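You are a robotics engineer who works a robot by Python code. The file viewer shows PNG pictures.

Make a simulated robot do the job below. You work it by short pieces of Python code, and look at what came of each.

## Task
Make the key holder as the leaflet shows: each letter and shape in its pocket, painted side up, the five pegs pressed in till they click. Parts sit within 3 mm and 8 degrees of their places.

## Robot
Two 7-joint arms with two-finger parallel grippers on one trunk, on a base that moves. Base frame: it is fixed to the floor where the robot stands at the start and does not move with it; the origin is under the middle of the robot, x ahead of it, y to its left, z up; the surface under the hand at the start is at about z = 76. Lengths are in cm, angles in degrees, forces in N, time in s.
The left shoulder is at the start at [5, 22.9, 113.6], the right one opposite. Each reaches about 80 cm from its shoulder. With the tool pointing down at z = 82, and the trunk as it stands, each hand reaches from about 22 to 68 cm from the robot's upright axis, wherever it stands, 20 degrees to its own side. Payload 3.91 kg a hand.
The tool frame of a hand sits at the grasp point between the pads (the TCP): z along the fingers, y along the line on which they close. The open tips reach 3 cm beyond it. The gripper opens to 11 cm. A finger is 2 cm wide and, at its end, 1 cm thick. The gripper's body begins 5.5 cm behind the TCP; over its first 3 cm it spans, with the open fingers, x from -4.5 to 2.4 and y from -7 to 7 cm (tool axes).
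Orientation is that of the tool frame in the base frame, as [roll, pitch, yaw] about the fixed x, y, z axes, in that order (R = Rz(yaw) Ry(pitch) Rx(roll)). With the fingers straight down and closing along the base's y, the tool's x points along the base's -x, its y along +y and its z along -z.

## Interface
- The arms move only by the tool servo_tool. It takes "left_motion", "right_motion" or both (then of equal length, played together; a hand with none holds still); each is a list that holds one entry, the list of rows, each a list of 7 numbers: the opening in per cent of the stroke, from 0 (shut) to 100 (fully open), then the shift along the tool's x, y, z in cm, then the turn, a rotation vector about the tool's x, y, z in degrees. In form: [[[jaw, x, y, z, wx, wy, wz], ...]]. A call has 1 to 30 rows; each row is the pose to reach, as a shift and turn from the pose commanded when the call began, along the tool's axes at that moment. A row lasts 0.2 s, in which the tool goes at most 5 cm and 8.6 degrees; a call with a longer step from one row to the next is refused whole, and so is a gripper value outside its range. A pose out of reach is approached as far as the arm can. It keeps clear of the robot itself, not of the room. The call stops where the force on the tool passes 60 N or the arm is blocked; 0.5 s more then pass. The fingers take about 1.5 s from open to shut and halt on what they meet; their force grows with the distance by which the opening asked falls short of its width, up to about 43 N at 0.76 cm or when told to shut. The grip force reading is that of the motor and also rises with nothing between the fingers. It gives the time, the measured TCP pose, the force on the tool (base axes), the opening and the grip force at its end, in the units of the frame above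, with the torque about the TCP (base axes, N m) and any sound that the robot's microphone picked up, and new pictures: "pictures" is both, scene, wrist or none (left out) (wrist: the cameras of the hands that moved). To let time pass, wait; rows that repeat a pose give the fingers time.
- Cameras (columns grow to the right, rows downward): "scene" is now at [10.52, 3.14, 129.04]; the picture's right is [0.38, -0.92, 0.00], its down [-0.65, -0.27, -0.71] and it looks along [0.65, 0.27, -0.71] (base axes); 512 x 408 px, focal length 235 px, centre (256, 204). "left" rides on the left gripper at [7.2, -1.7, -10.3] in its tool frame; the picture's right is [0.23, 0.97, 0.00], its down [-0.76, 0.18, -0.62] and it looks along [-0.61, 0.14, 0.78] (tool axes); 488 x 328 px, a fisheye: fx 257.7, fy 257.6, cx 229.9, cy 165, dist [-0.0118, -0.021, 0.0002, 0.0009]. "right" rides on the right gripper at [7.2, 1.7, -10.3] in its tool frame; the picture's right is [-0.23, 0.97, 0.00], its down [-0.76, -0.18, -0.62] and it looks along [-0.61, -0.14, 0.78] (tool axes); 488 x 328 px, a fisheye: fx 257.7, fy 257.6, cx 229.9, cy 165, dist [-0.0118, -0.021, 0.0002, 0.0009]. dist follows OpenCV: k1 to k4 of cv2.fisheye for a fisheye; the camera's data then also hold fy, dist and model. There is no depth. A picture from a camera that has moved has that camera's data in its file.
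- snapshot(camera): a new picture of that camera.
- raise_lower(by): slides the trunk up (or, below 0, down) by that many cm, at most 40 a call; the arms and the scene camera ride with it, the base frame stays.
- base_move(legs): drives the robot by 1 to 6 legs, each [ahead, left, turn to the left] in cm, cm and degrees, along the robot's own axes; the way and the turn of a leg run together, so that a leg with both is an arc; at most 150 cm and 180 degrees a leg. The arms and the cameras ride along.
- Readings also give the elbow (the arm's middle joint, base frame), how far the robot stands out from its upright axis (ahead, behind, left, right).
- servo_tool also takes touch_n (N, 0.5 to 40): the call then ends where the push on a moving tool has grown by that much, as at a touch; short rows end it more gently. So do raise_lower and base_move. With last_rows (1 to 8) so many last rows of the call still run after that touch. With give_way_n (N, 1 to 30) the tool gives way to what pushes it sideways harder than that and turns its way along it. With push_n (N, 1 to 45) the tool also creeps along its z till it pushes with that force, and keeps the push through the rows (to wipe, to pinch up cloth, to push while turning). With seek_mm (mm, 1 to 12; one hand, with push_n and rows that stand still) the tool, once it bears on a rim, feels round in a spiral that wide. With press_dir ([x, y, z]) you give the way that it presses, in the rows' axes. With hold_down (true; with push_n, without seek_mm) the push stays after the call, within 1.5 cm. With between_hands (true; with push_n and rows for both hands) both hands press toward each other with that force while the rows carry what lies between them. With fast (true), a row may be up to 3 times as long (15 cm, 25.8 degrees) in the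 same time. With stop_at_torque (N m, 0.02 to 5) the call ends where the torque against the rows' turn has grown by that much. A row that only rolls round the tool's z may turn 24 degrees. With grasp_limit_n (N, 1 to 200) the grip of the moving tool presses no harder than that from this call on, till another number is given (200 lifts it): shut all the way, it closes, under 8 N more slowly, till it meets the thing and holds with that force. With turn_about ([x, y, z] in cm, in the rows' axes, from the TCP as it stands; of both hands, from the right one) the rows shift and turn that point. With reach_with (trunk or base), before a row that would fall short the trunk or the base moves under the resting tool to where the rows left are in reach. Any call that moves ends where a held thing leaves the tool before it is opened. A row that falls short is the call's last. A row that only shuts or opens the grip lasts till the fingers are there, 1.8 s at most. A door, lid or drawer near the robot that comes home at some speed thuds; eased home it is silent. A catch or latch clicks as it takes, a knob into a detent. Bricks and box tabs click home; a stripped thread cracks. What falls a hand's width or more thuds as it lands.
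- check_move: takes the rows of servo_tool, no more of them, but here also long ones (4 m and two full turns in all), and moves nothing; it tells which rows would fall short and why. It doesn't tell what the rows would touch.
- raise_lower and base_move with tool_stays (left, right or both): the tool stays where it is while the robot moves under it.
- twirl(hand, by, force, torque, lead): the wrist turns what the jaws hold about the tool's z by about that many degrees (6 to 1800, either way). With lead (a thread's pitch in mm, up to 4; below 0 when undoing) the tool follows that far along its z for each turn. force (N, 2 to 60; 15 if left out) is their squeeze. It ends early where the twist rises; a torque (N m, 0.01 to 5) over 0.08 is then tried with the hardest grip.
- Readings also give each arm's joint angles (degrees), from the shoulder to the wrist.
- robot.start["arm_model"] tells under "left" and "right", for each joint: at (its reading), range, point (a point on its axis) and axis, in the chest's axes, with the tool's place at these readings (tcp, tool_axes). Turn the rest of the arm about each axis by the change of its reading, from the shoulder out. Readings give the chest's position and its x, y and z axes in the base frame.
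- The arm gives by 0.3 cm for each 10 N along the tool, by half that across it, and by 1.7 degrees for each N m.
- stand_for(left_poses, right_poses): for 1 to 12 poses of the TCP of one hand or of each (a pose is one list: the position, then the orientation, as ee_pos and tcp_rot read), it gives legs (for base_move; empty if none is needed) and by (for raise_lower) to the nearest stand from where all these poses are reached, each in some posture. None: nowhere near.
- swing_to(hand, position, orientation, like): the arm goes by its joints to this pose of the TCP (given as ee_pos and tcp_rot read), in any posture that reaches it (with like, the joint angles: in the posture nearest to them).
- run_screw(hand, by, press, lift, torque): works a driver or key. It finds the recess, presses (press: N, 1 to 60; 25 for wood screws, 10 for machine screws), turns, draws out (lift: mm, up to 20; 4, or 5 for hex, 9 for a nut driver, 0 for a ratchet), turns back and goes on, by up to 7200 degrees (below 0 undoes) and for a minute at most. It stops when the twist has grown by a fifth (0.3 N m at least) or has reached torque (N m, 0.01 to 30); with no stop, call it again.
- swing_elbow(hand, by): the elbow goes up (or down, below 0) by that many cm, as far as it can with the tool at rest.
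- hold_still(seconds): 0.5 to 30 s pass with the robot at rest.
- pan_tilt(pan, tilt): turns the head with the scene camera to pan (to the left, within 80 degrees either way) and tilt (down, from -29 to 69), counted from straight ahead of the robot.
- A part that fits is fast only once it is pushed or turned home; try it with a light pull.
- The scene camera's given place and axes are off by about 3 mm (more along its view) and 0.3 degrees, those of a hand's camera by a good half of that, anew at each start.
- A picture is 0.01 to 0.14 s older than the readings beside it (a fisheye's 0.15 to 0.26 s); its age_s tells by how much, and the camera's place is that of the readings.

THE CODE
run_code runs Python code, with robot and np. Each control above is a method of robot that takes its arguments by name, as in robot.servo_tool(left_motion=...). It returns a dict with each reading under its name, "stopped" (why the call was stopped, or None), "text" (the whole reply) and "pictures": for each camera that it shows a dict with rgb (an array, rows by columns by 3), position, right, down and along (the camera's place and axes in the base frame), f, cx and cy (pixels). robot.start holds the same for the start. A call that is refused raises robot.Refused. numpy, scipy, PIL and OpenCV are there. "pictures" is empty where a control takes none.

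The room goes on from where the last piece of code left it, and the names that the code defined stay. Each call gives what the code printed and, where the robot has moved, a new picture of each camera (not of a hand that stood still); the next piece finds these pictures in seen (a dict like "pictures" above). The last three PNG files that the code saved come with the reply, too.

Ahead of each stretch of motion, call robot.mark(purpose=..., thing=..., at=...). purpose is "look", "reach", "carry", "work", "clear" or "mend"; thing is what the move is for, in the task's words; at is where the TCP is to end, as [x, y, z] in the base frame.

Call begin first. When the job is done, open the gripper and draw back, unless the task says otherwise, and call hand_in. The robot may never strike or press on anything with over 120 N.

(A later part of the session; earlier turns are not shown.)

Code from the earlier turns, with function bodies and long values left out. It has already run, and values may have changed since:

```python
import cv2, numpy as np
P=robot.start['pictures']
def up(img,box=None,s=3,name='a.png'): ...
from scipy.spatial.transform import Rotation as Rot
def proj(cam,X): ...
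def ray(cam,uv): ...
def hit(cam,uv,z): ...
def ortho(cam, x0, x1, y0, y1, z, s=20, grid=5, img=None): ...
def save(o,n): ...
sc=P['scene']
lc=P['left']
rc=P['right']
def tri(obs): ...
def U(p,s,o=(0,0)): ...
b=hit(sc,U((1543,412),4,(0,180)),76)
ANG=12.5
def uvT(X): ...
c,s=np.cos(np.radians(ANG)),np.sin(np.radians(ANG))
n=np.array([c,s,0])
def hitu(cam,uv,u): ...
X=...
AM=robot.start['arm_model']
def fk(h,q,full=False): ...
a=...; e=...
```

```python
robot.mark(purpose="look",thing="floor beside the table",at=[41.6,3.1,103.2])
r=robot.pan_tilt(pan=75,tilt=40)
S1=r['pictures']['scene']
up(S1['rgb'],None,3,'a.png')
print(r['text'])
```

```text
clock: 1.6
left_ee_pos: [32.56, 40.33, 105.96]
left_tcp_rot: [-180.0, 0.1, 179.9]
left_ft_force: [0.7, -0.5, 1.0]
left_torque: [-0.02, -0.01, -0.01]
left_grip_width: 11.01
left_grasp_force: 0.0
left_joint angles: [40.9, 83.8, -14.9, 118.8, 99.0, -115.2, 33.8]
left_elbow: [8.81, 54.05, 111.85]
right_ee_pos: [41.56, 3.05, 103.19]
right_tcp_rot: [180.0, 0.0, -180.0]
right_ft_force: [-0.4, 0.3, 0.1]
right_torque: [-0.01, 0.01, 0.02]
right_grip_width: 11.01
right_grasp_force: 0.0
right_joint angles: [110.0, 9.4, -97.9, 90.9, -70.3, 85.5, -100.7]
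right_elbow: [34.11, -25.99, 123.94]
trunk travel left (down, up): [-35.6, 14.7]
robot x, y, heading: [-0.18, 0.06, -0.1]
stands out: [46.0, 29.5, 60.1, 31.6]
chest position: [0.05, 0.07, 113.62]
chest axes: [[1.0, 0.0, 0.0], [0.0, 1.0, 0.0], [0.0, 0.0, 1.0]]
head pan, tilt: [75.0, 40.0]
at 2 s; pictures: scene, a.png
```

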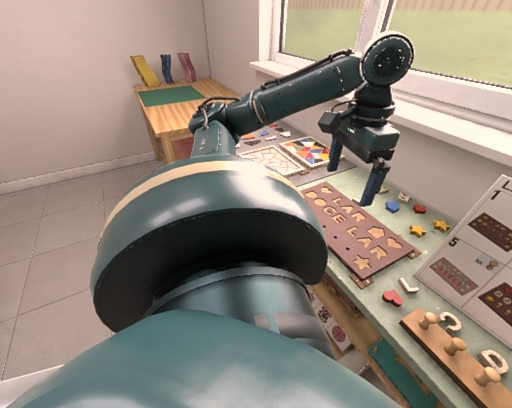

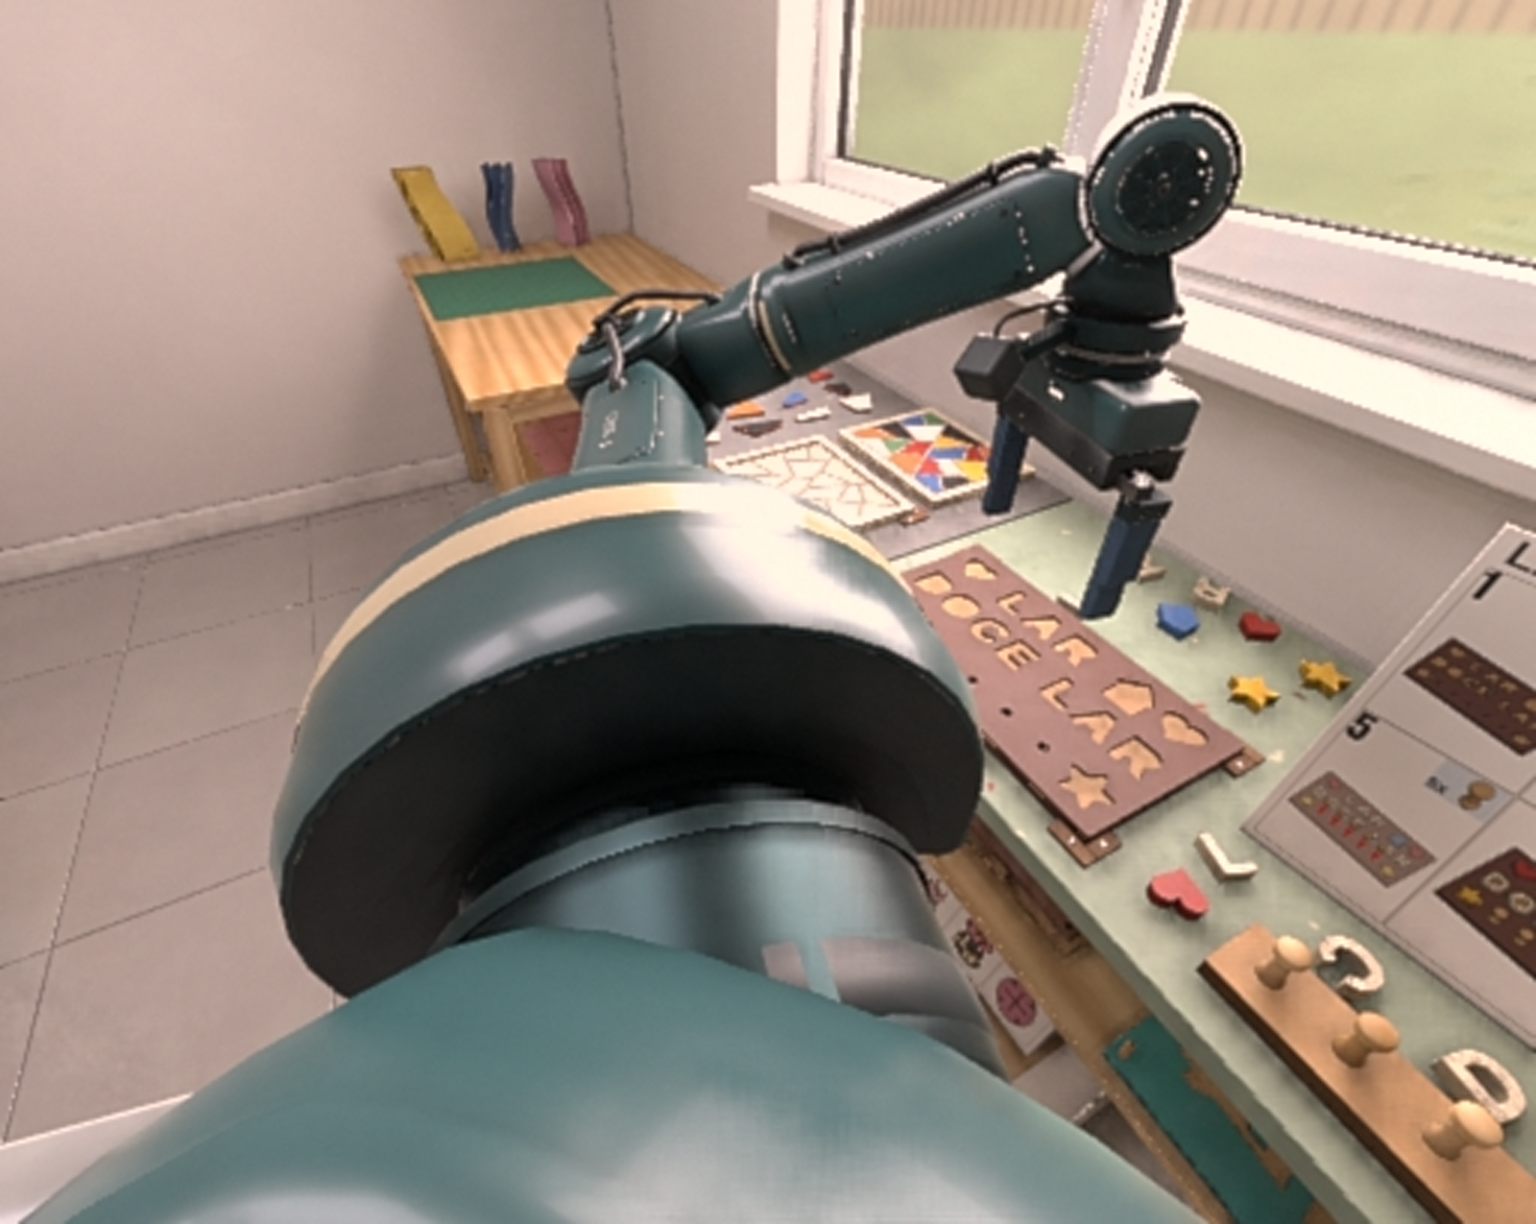

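```python
print({a:b for a,b in S1.items() if a!='rgb'})
for z in (0,20,30,40,60):
    print(z,hit(S1,U((0,1143),3),z).round(1),hit(S1,U((190,1096),3),z).round(1))
c_,s_=np.cos(np.radians(ANG)),np.sin(np.radians(ANG))
RT=np.array([[c_,-s_,0],[s_,c_,0],[0,0,1]])   # table->base
def camT(cam):
    c=dict(cam)
    for k in ('position','right','down','along'): c[k]=RT.T@np.asarray(cam[k],float)
    return c
save(ortho(camT(S1),40,92,-10,70,77.2,18),'a.png')
save(ortho(camT(sc),40,92,-26,70,77.2,16),'b.png')
```

```text
{'position': array([  5.14,   8.21, 129.83]), 'right': array([ 0.9657, -0.2596,  0.    ]), 'down': array([-0.167 , -0.621 , -0.7658]), 'along': array([ 0.1988,  0.7395, -0.6431]), 'f': 235.1, 'cx': 256.0, 'cy': 204.0, 'age_s': 0.098}
0 [-99.2  67.4   0. ] [-73.6  66.9   0. ]
20 [-83.2  58.3  20. ] [-61.5  57.8  20. ]
30 [-75.1  53.8  30. ] [-55.4  53.3  30. ]
40 [-67.1  49.2  40. ] [-49.4  48.8  40. ]
60 [-51.   40.1  60. ] [-37.2  39.8  60. ]
at 2 s; pictures: a.png, b.png
```

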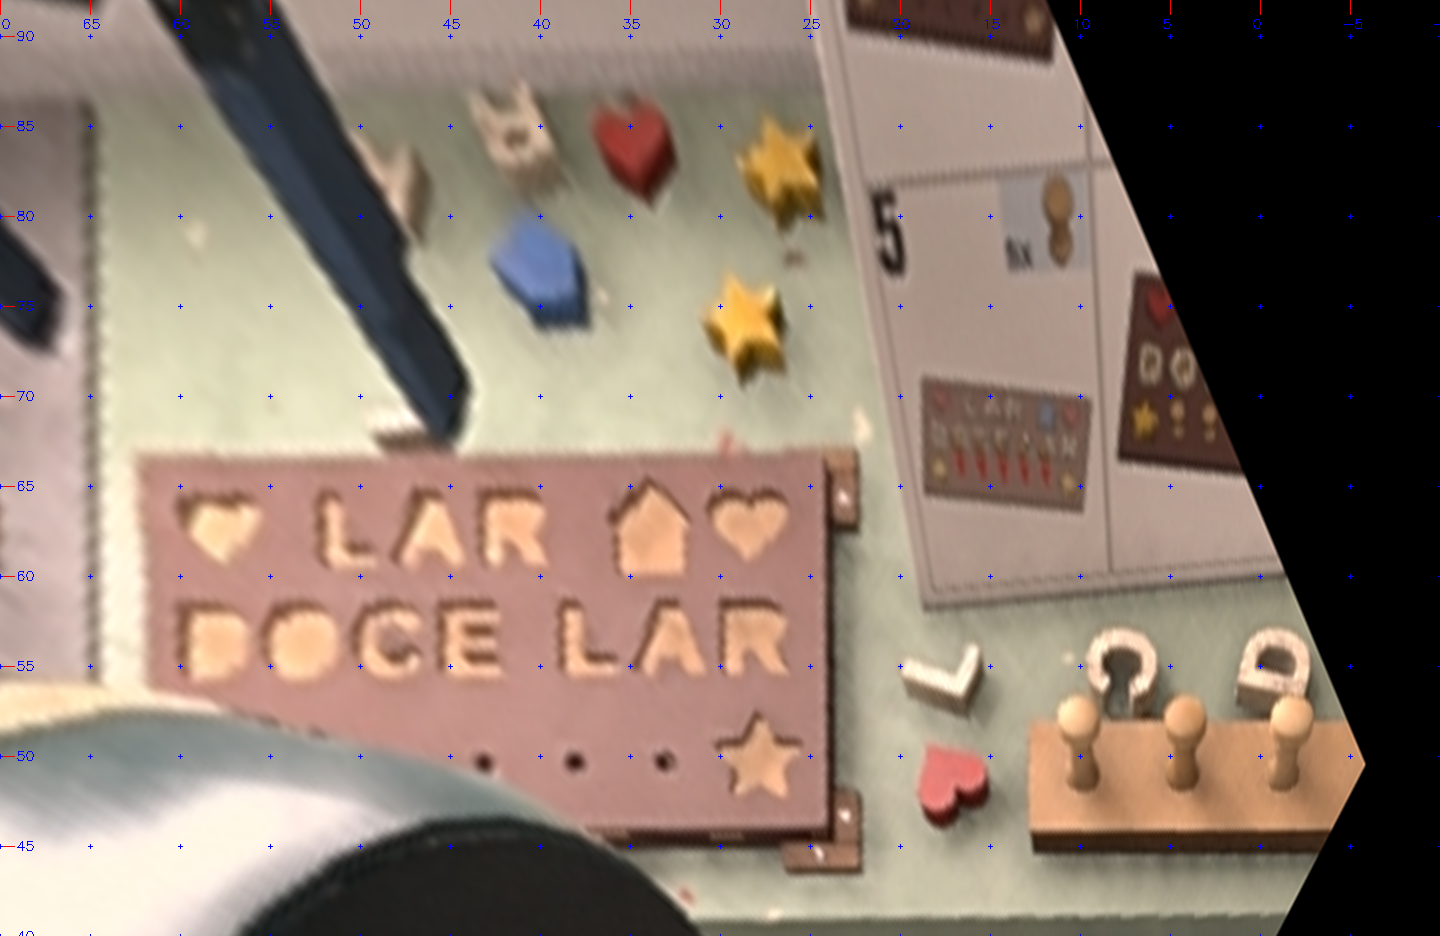

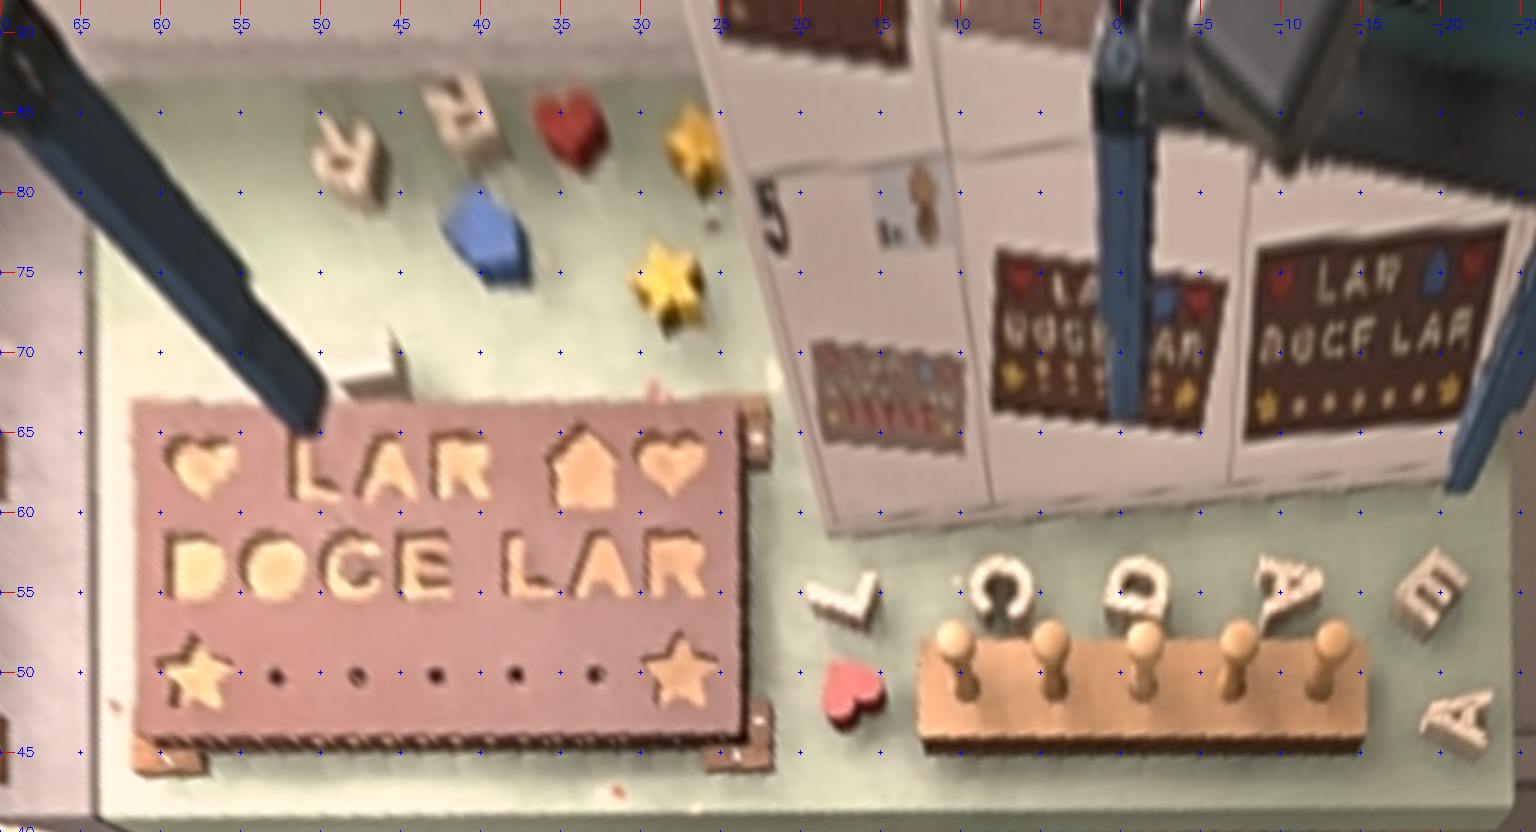

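```python
robot.mark(purpose="reach",thing="stand in front of the board",at=(RT@np.array([54.0,52.0,103.2])).round(1).tolist())
r=robot.base_move(legs=[[2,12,12.6],[9.2,37,0]])
print(r['text'])
S2=r['pictures']['scene']
robot.mark(purpose="look",thing="leaflet and parts",at=r['right_ee_pos'] if isinstance(r['right_ee_pos'],list) else list(r['right_ee_pos']))
r=robot.pan_tilt(pan=-25,tilt=42)
S3=r['pictures']['scene']
R3=robot.snapshot(camera='right')['pictures']['right']
L3=robot.snapshot(camera='left')['pictures']['left']
up(S3['rgb'],None,3,'a.png'); up(R3['rgb'],None,3,'b.png')
save(ortho(camT(S3),40,92,-26,70,77.2,16),'c.png')
```

```text
clock: 6.7
left_ee_pos: [24.43, 97.36, 106.0]
left_tcp_rot: [180.0, 0.0, -167.4]
left_ft_force: [0.8, -0.2, 0.7]
left_torque: [0.01, 0.01, -0.03]
left_grip_width: 11.01
left_grasp_force: 0.0
left_joint angles: [40.9, 83.8, -14.9, 118.8, 99.0, -115.2, 33.8]
left_elbow: [-1.38, 105.19, 112.1]
right_ee_pos: [41.16, 62.95, 103.24]
right_tcp_rot: [-179.9, 0.1, -167.4]
right_ft_force: [0.5, -0.7, 0.0]
right_torque: [0.01, 0.02, 0.02]
right_grip_width: 11.01
right_grasp_force: 0.1
right_joint angles: [110.0, 9.4, -97.9, 90.9, -70.3, 85.5, -100.7]
right_elbow: [40.44, 32.68, 123.77]
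trunk travel left (down, up): [-35.6, 14.7]
robot x, y, heading: [1.55, 51.08, 12.4]
stands out: [46.1, 29.5, 60.1, 31.6]
chest position: [1.49, 50.95, 113.54]
chest axes: [[0.976, 0.2176, -0.0006], [-0.2176, 0.976, 0.0002], [0.0006, 0.0, 1.0]]
head pan, tilt: [75.0, 40.0]
at 9 s; pictures: scene, right, left, a.png, b.png, c.png
```

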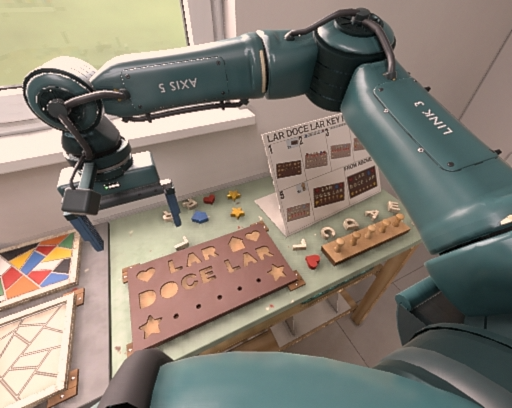

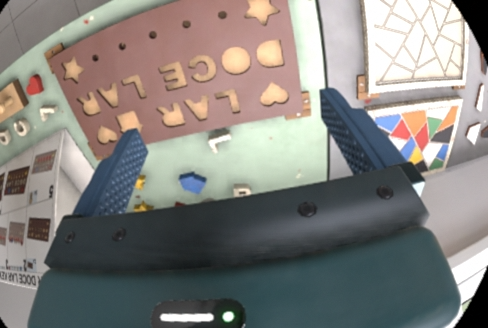

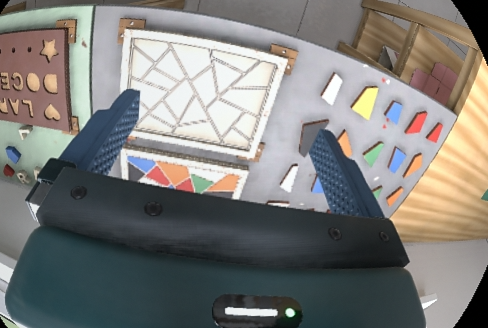

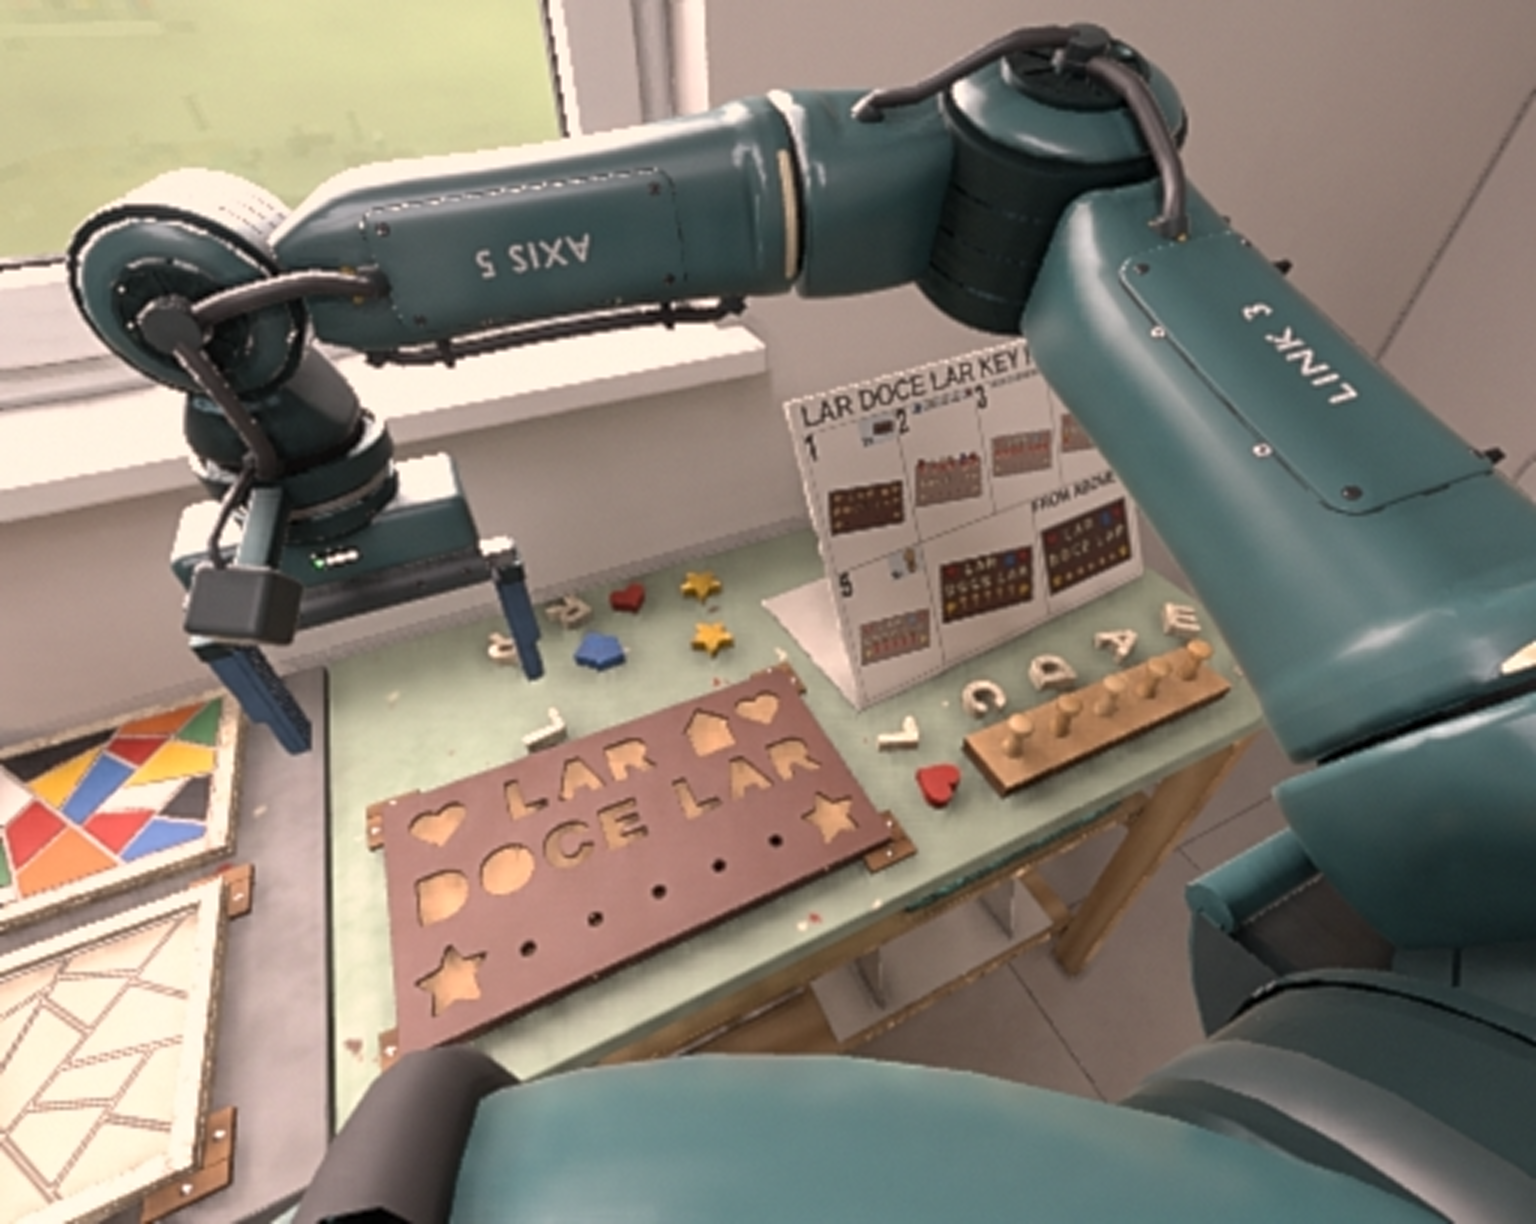

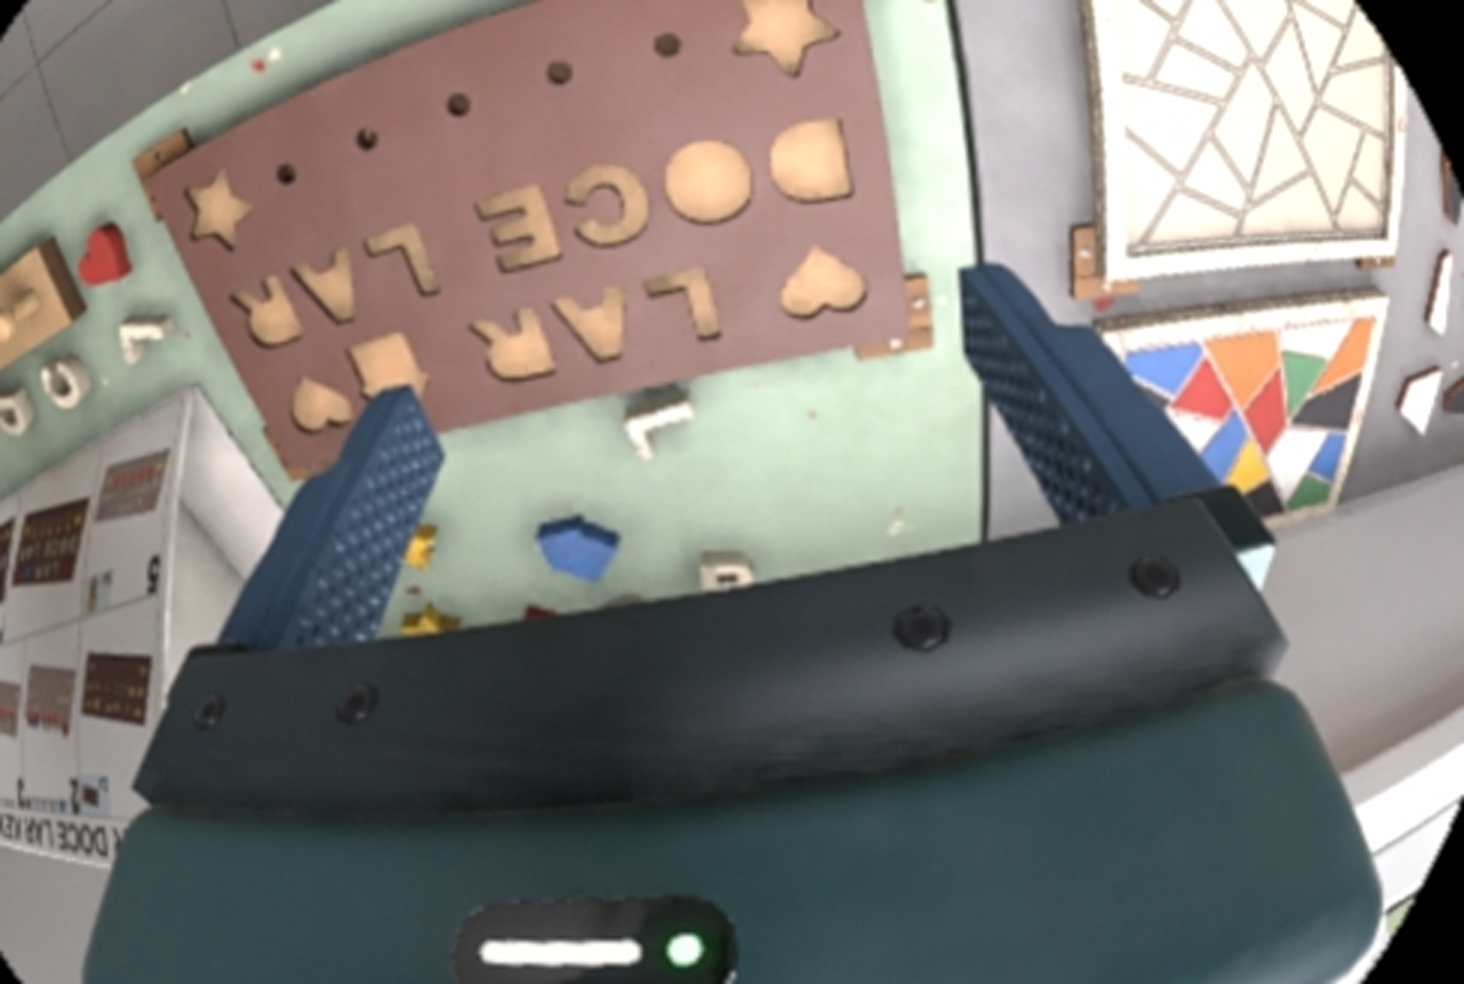

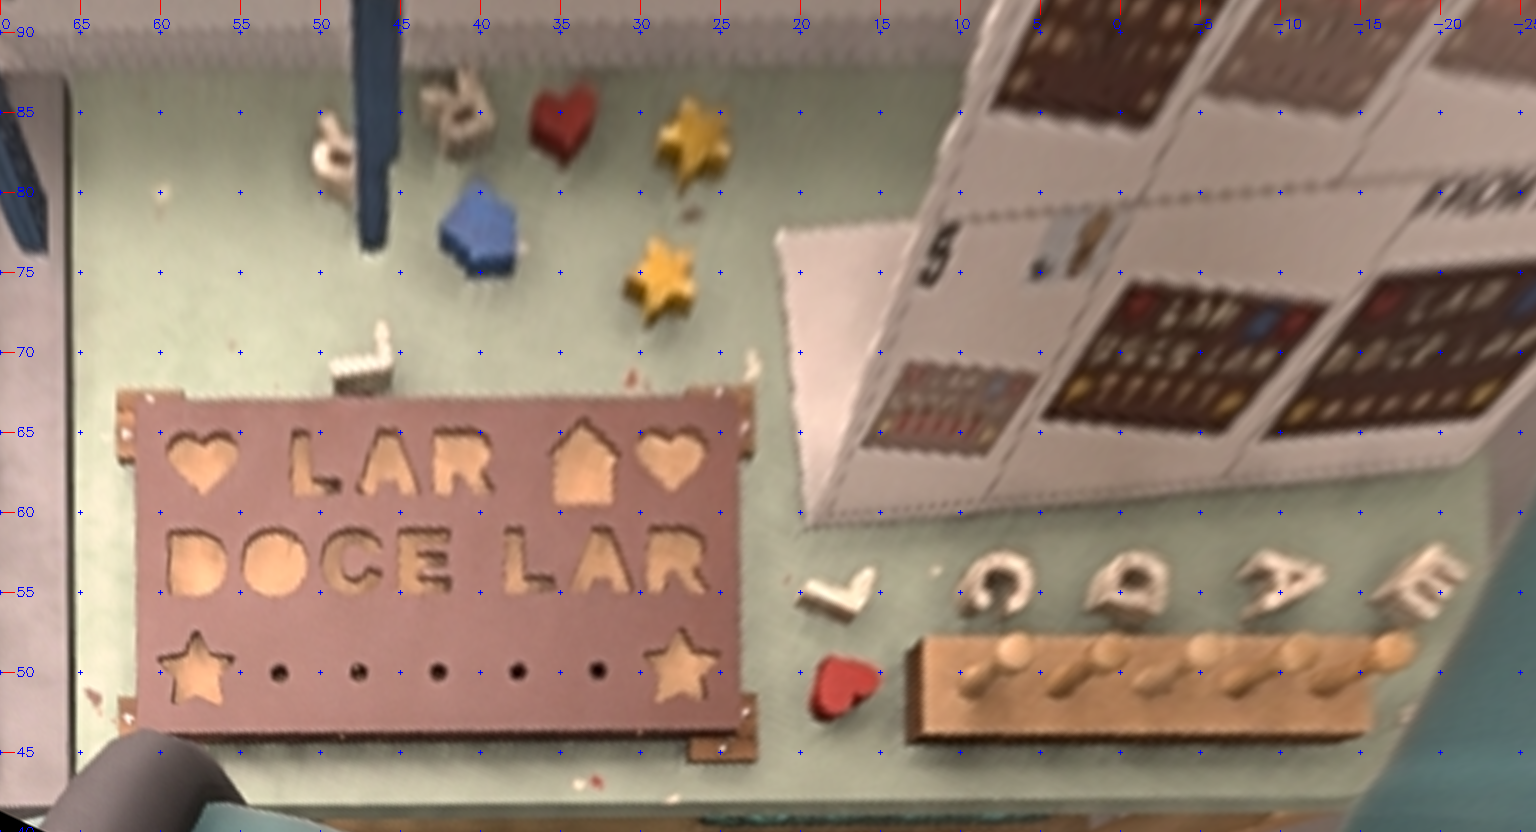

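```python
def avg(cam,n=6):
    ps=[robot.snapshot(camera=cam)['pictures'][cam] for _ in range(n)]
    c=dict(ps[-1]); c['rgb']=np.clip(np.mean([p['rgb'].astype(float) for p in ps],0)+.5,0,255).astype(np.uint8); return c
S3=avg('scene'); R3=avg('right')
up(S3['rgb'],(245,105,425,265),8,'a.png')
save(np.vstack([ortho(camT(R3),40,92,-26,70,77.2,12),ortho(camT(rc),40,92,-26,70,77.2,12)]),'b.png')
up(S3['rgb'],(170,230,430,370),6,'c.png')
```

```text
at 9 s; pictures: a.png, b.png, c.png
```

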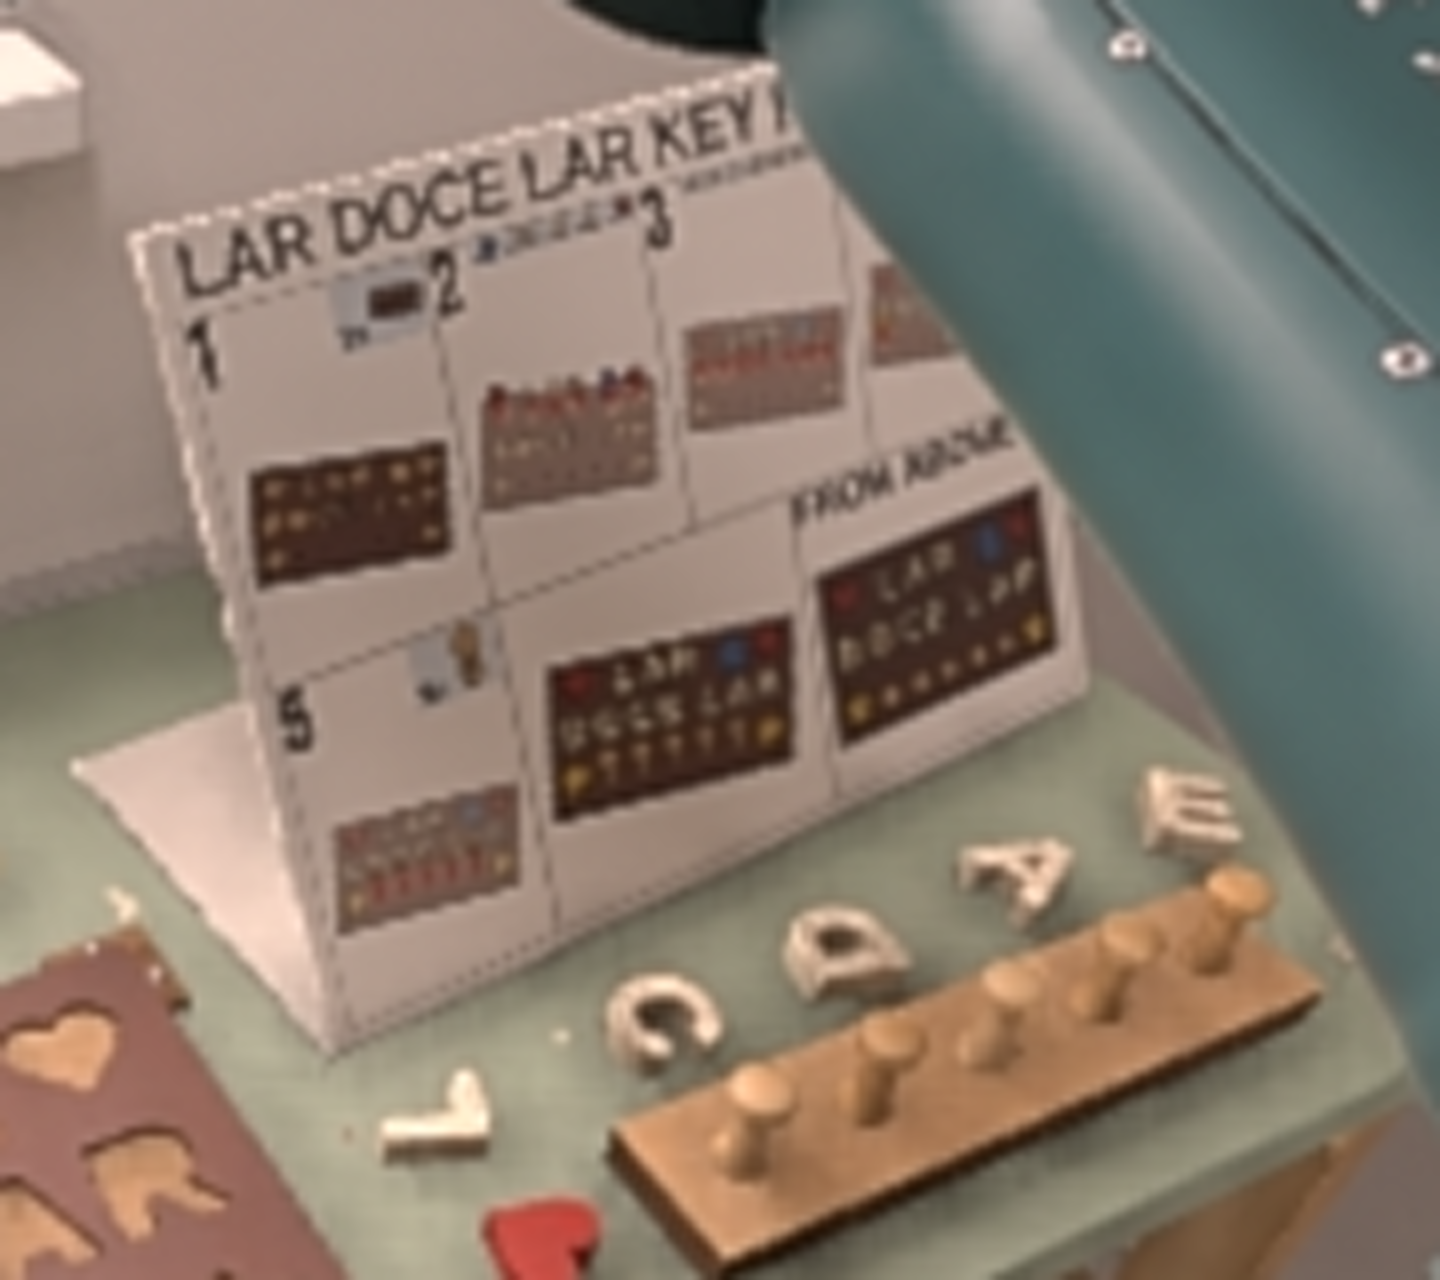

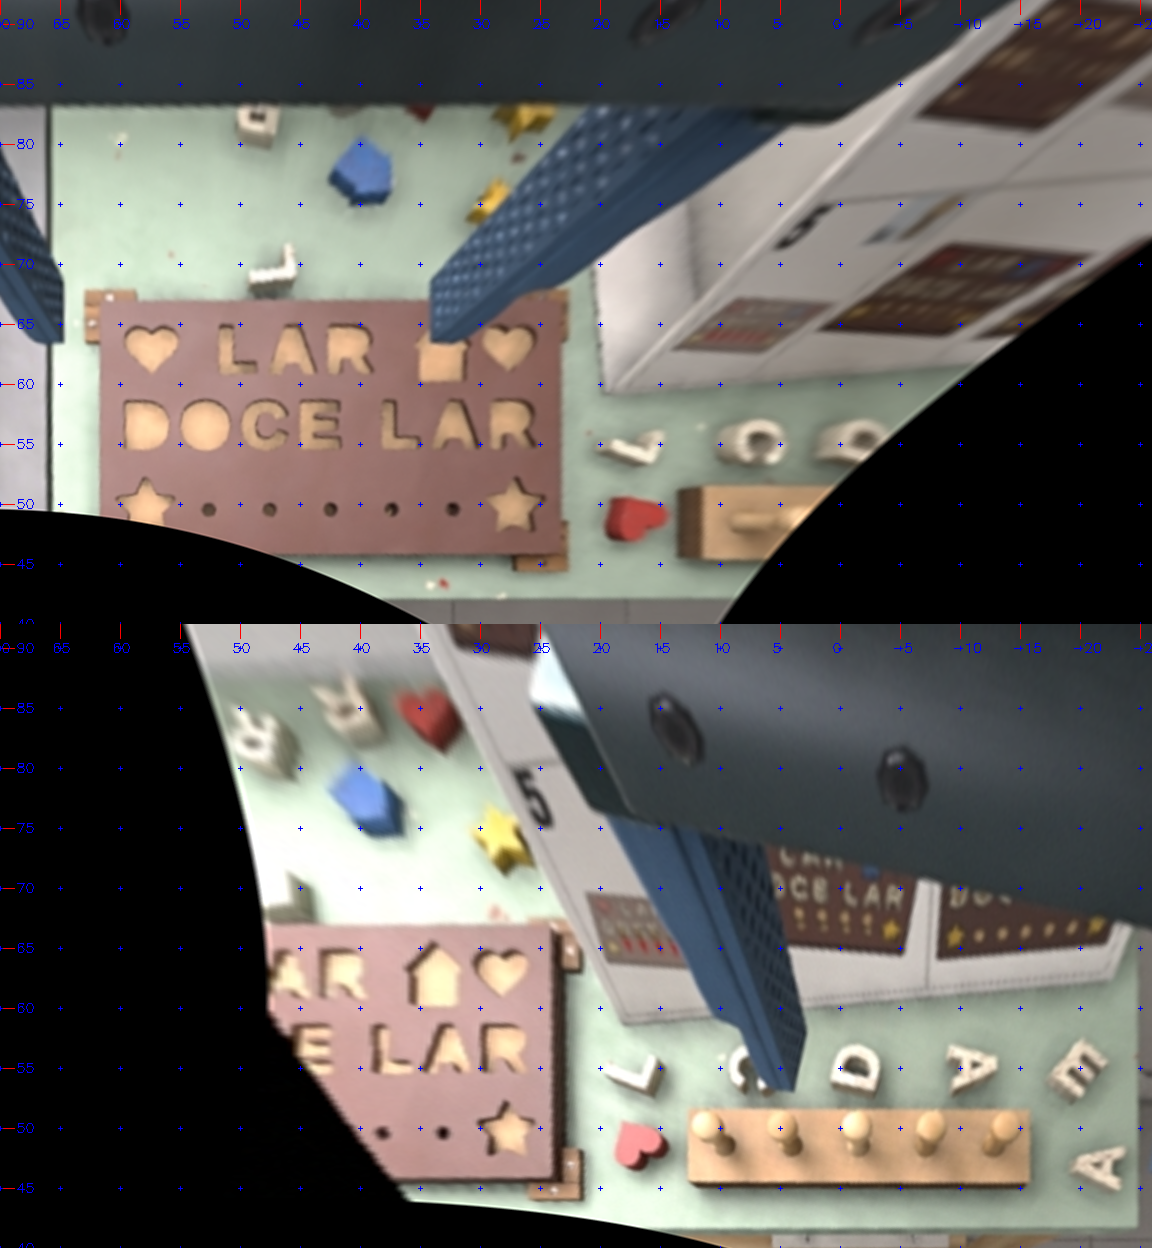

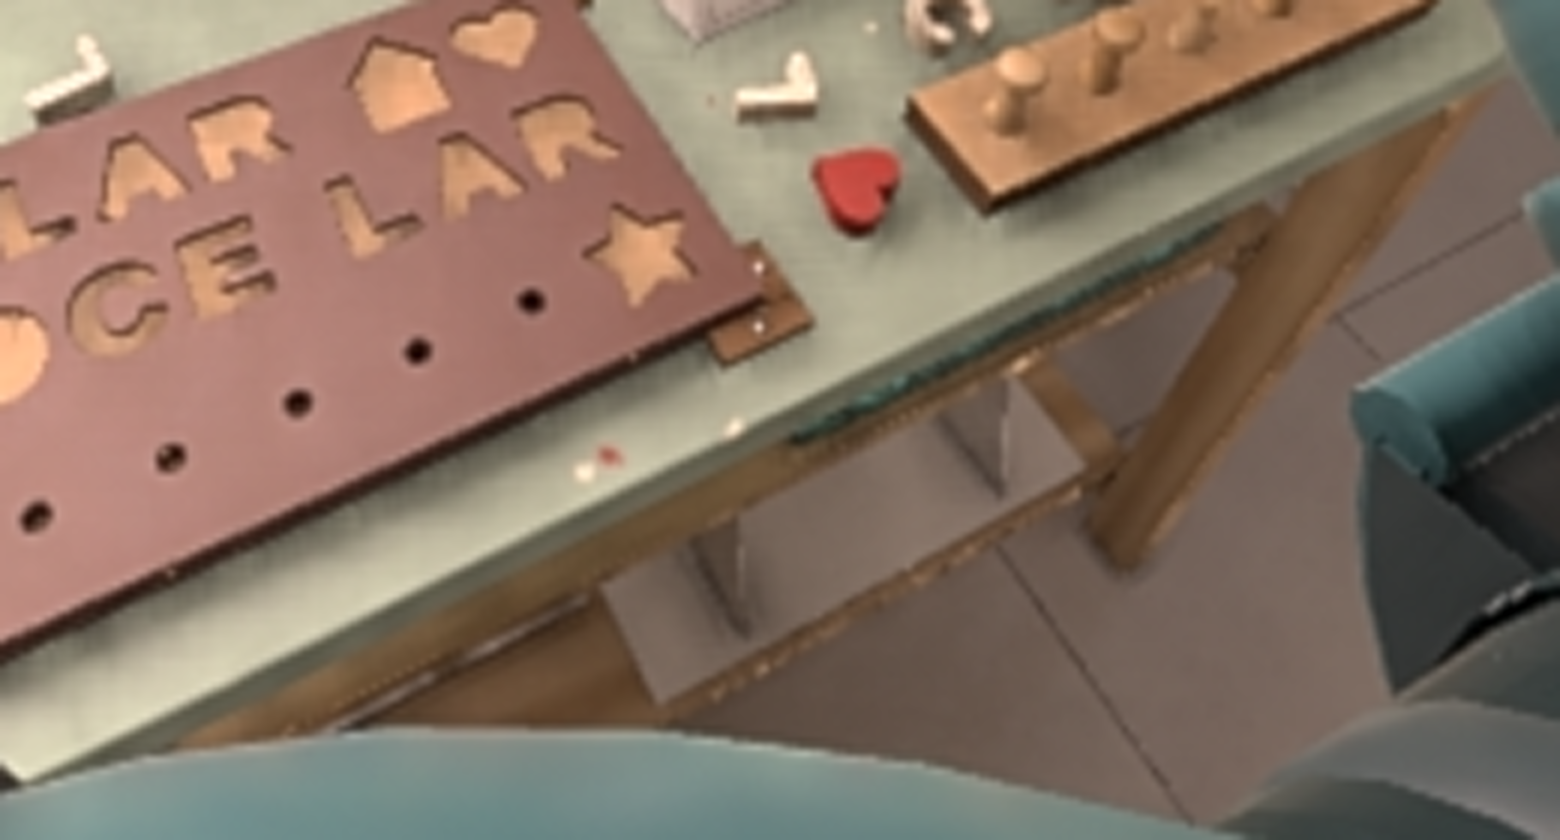

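```python
R3t,S3t,L0t,R0t,S0t,S1t=camT(R3),camT(S3),camT(lc),camT(rc),camT(sc),camT(S1)
save(ortho(R3t,45,68,22,63,77.1,38,grid=1000),'a.png')
save(ortho(L0t,45,68,22,63,77.1,38,grid=1000),'b.png')
# holes: triangulate from all views
def blob(cam,X,rad=1.0):
    o=ortho(cam,X[0]-rad,X[0]+rad,X[1]-rad,X[1]+rad,X[2],40,grid=0).astype(float).sum(2)
    bg=np.median(o); w=np.clip((bg-o)/(bg-o.min())-0.25,0,0.3)
    r,c=np.indices(o.shape); rr=(w*r).sum()/w.sum(); cc=(w*c).sum()/w.sum()
    return proj(cam,[X[0]+rad-(rr+.5)/40,X[1]+rad-(cc+.5)/40,X[2]])
for v in (52.7,47.7,42.7,37.7,32.7):
    obs=[(c,blob(c,[49.8,v,77.1])) for c in (R3t,S3t,L0t,S0t)]
    X,e=tri(obs); print(X.round(2),np.array(e).tolist())
import PIL.ImageFont as IF
for nme in ('DejaVuSans-Bold.ttf','LiberationSans-Bold.ttf','Arimo-Bold.ttf'):
    try: IF.truetype(nme,20); print('font',nme)
    except Exception as ex: print('no',nme)
```

```text
[49.55 52.59 77.57] [[-0.0, 0.4], [-0.3, 1.0], [-1.2, -0.1], [-0.4, -0.5]]
[49.59 47.6  77.56] [[0.3, 0.4], [-0.0, 0.9], [-1.4, 0.0], [-0.5, -0.5]]
[49.59 42.62 77.6 ] [[0.5, 0.3], [0.3, 0.8], [-1.1, 0.1], [-0.4, -0.5]]
[49.61 37.64 77.64] [[0.8, -0.0], [0.4, 0.6], [-1.2, 0.2], [-0.5, -0.4]]
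[49.61 32.68 77.69] [[0.8, 0.1], [0.6, 0.6], [-0.8, 0.2], [-0.4, -0.5]]
no DejaVuSans-Bold.ttf
no LiberationSans-Bold.ttf
no Arimo-Bold.ttf
at 9 s; pictures: a.png, b.png
```

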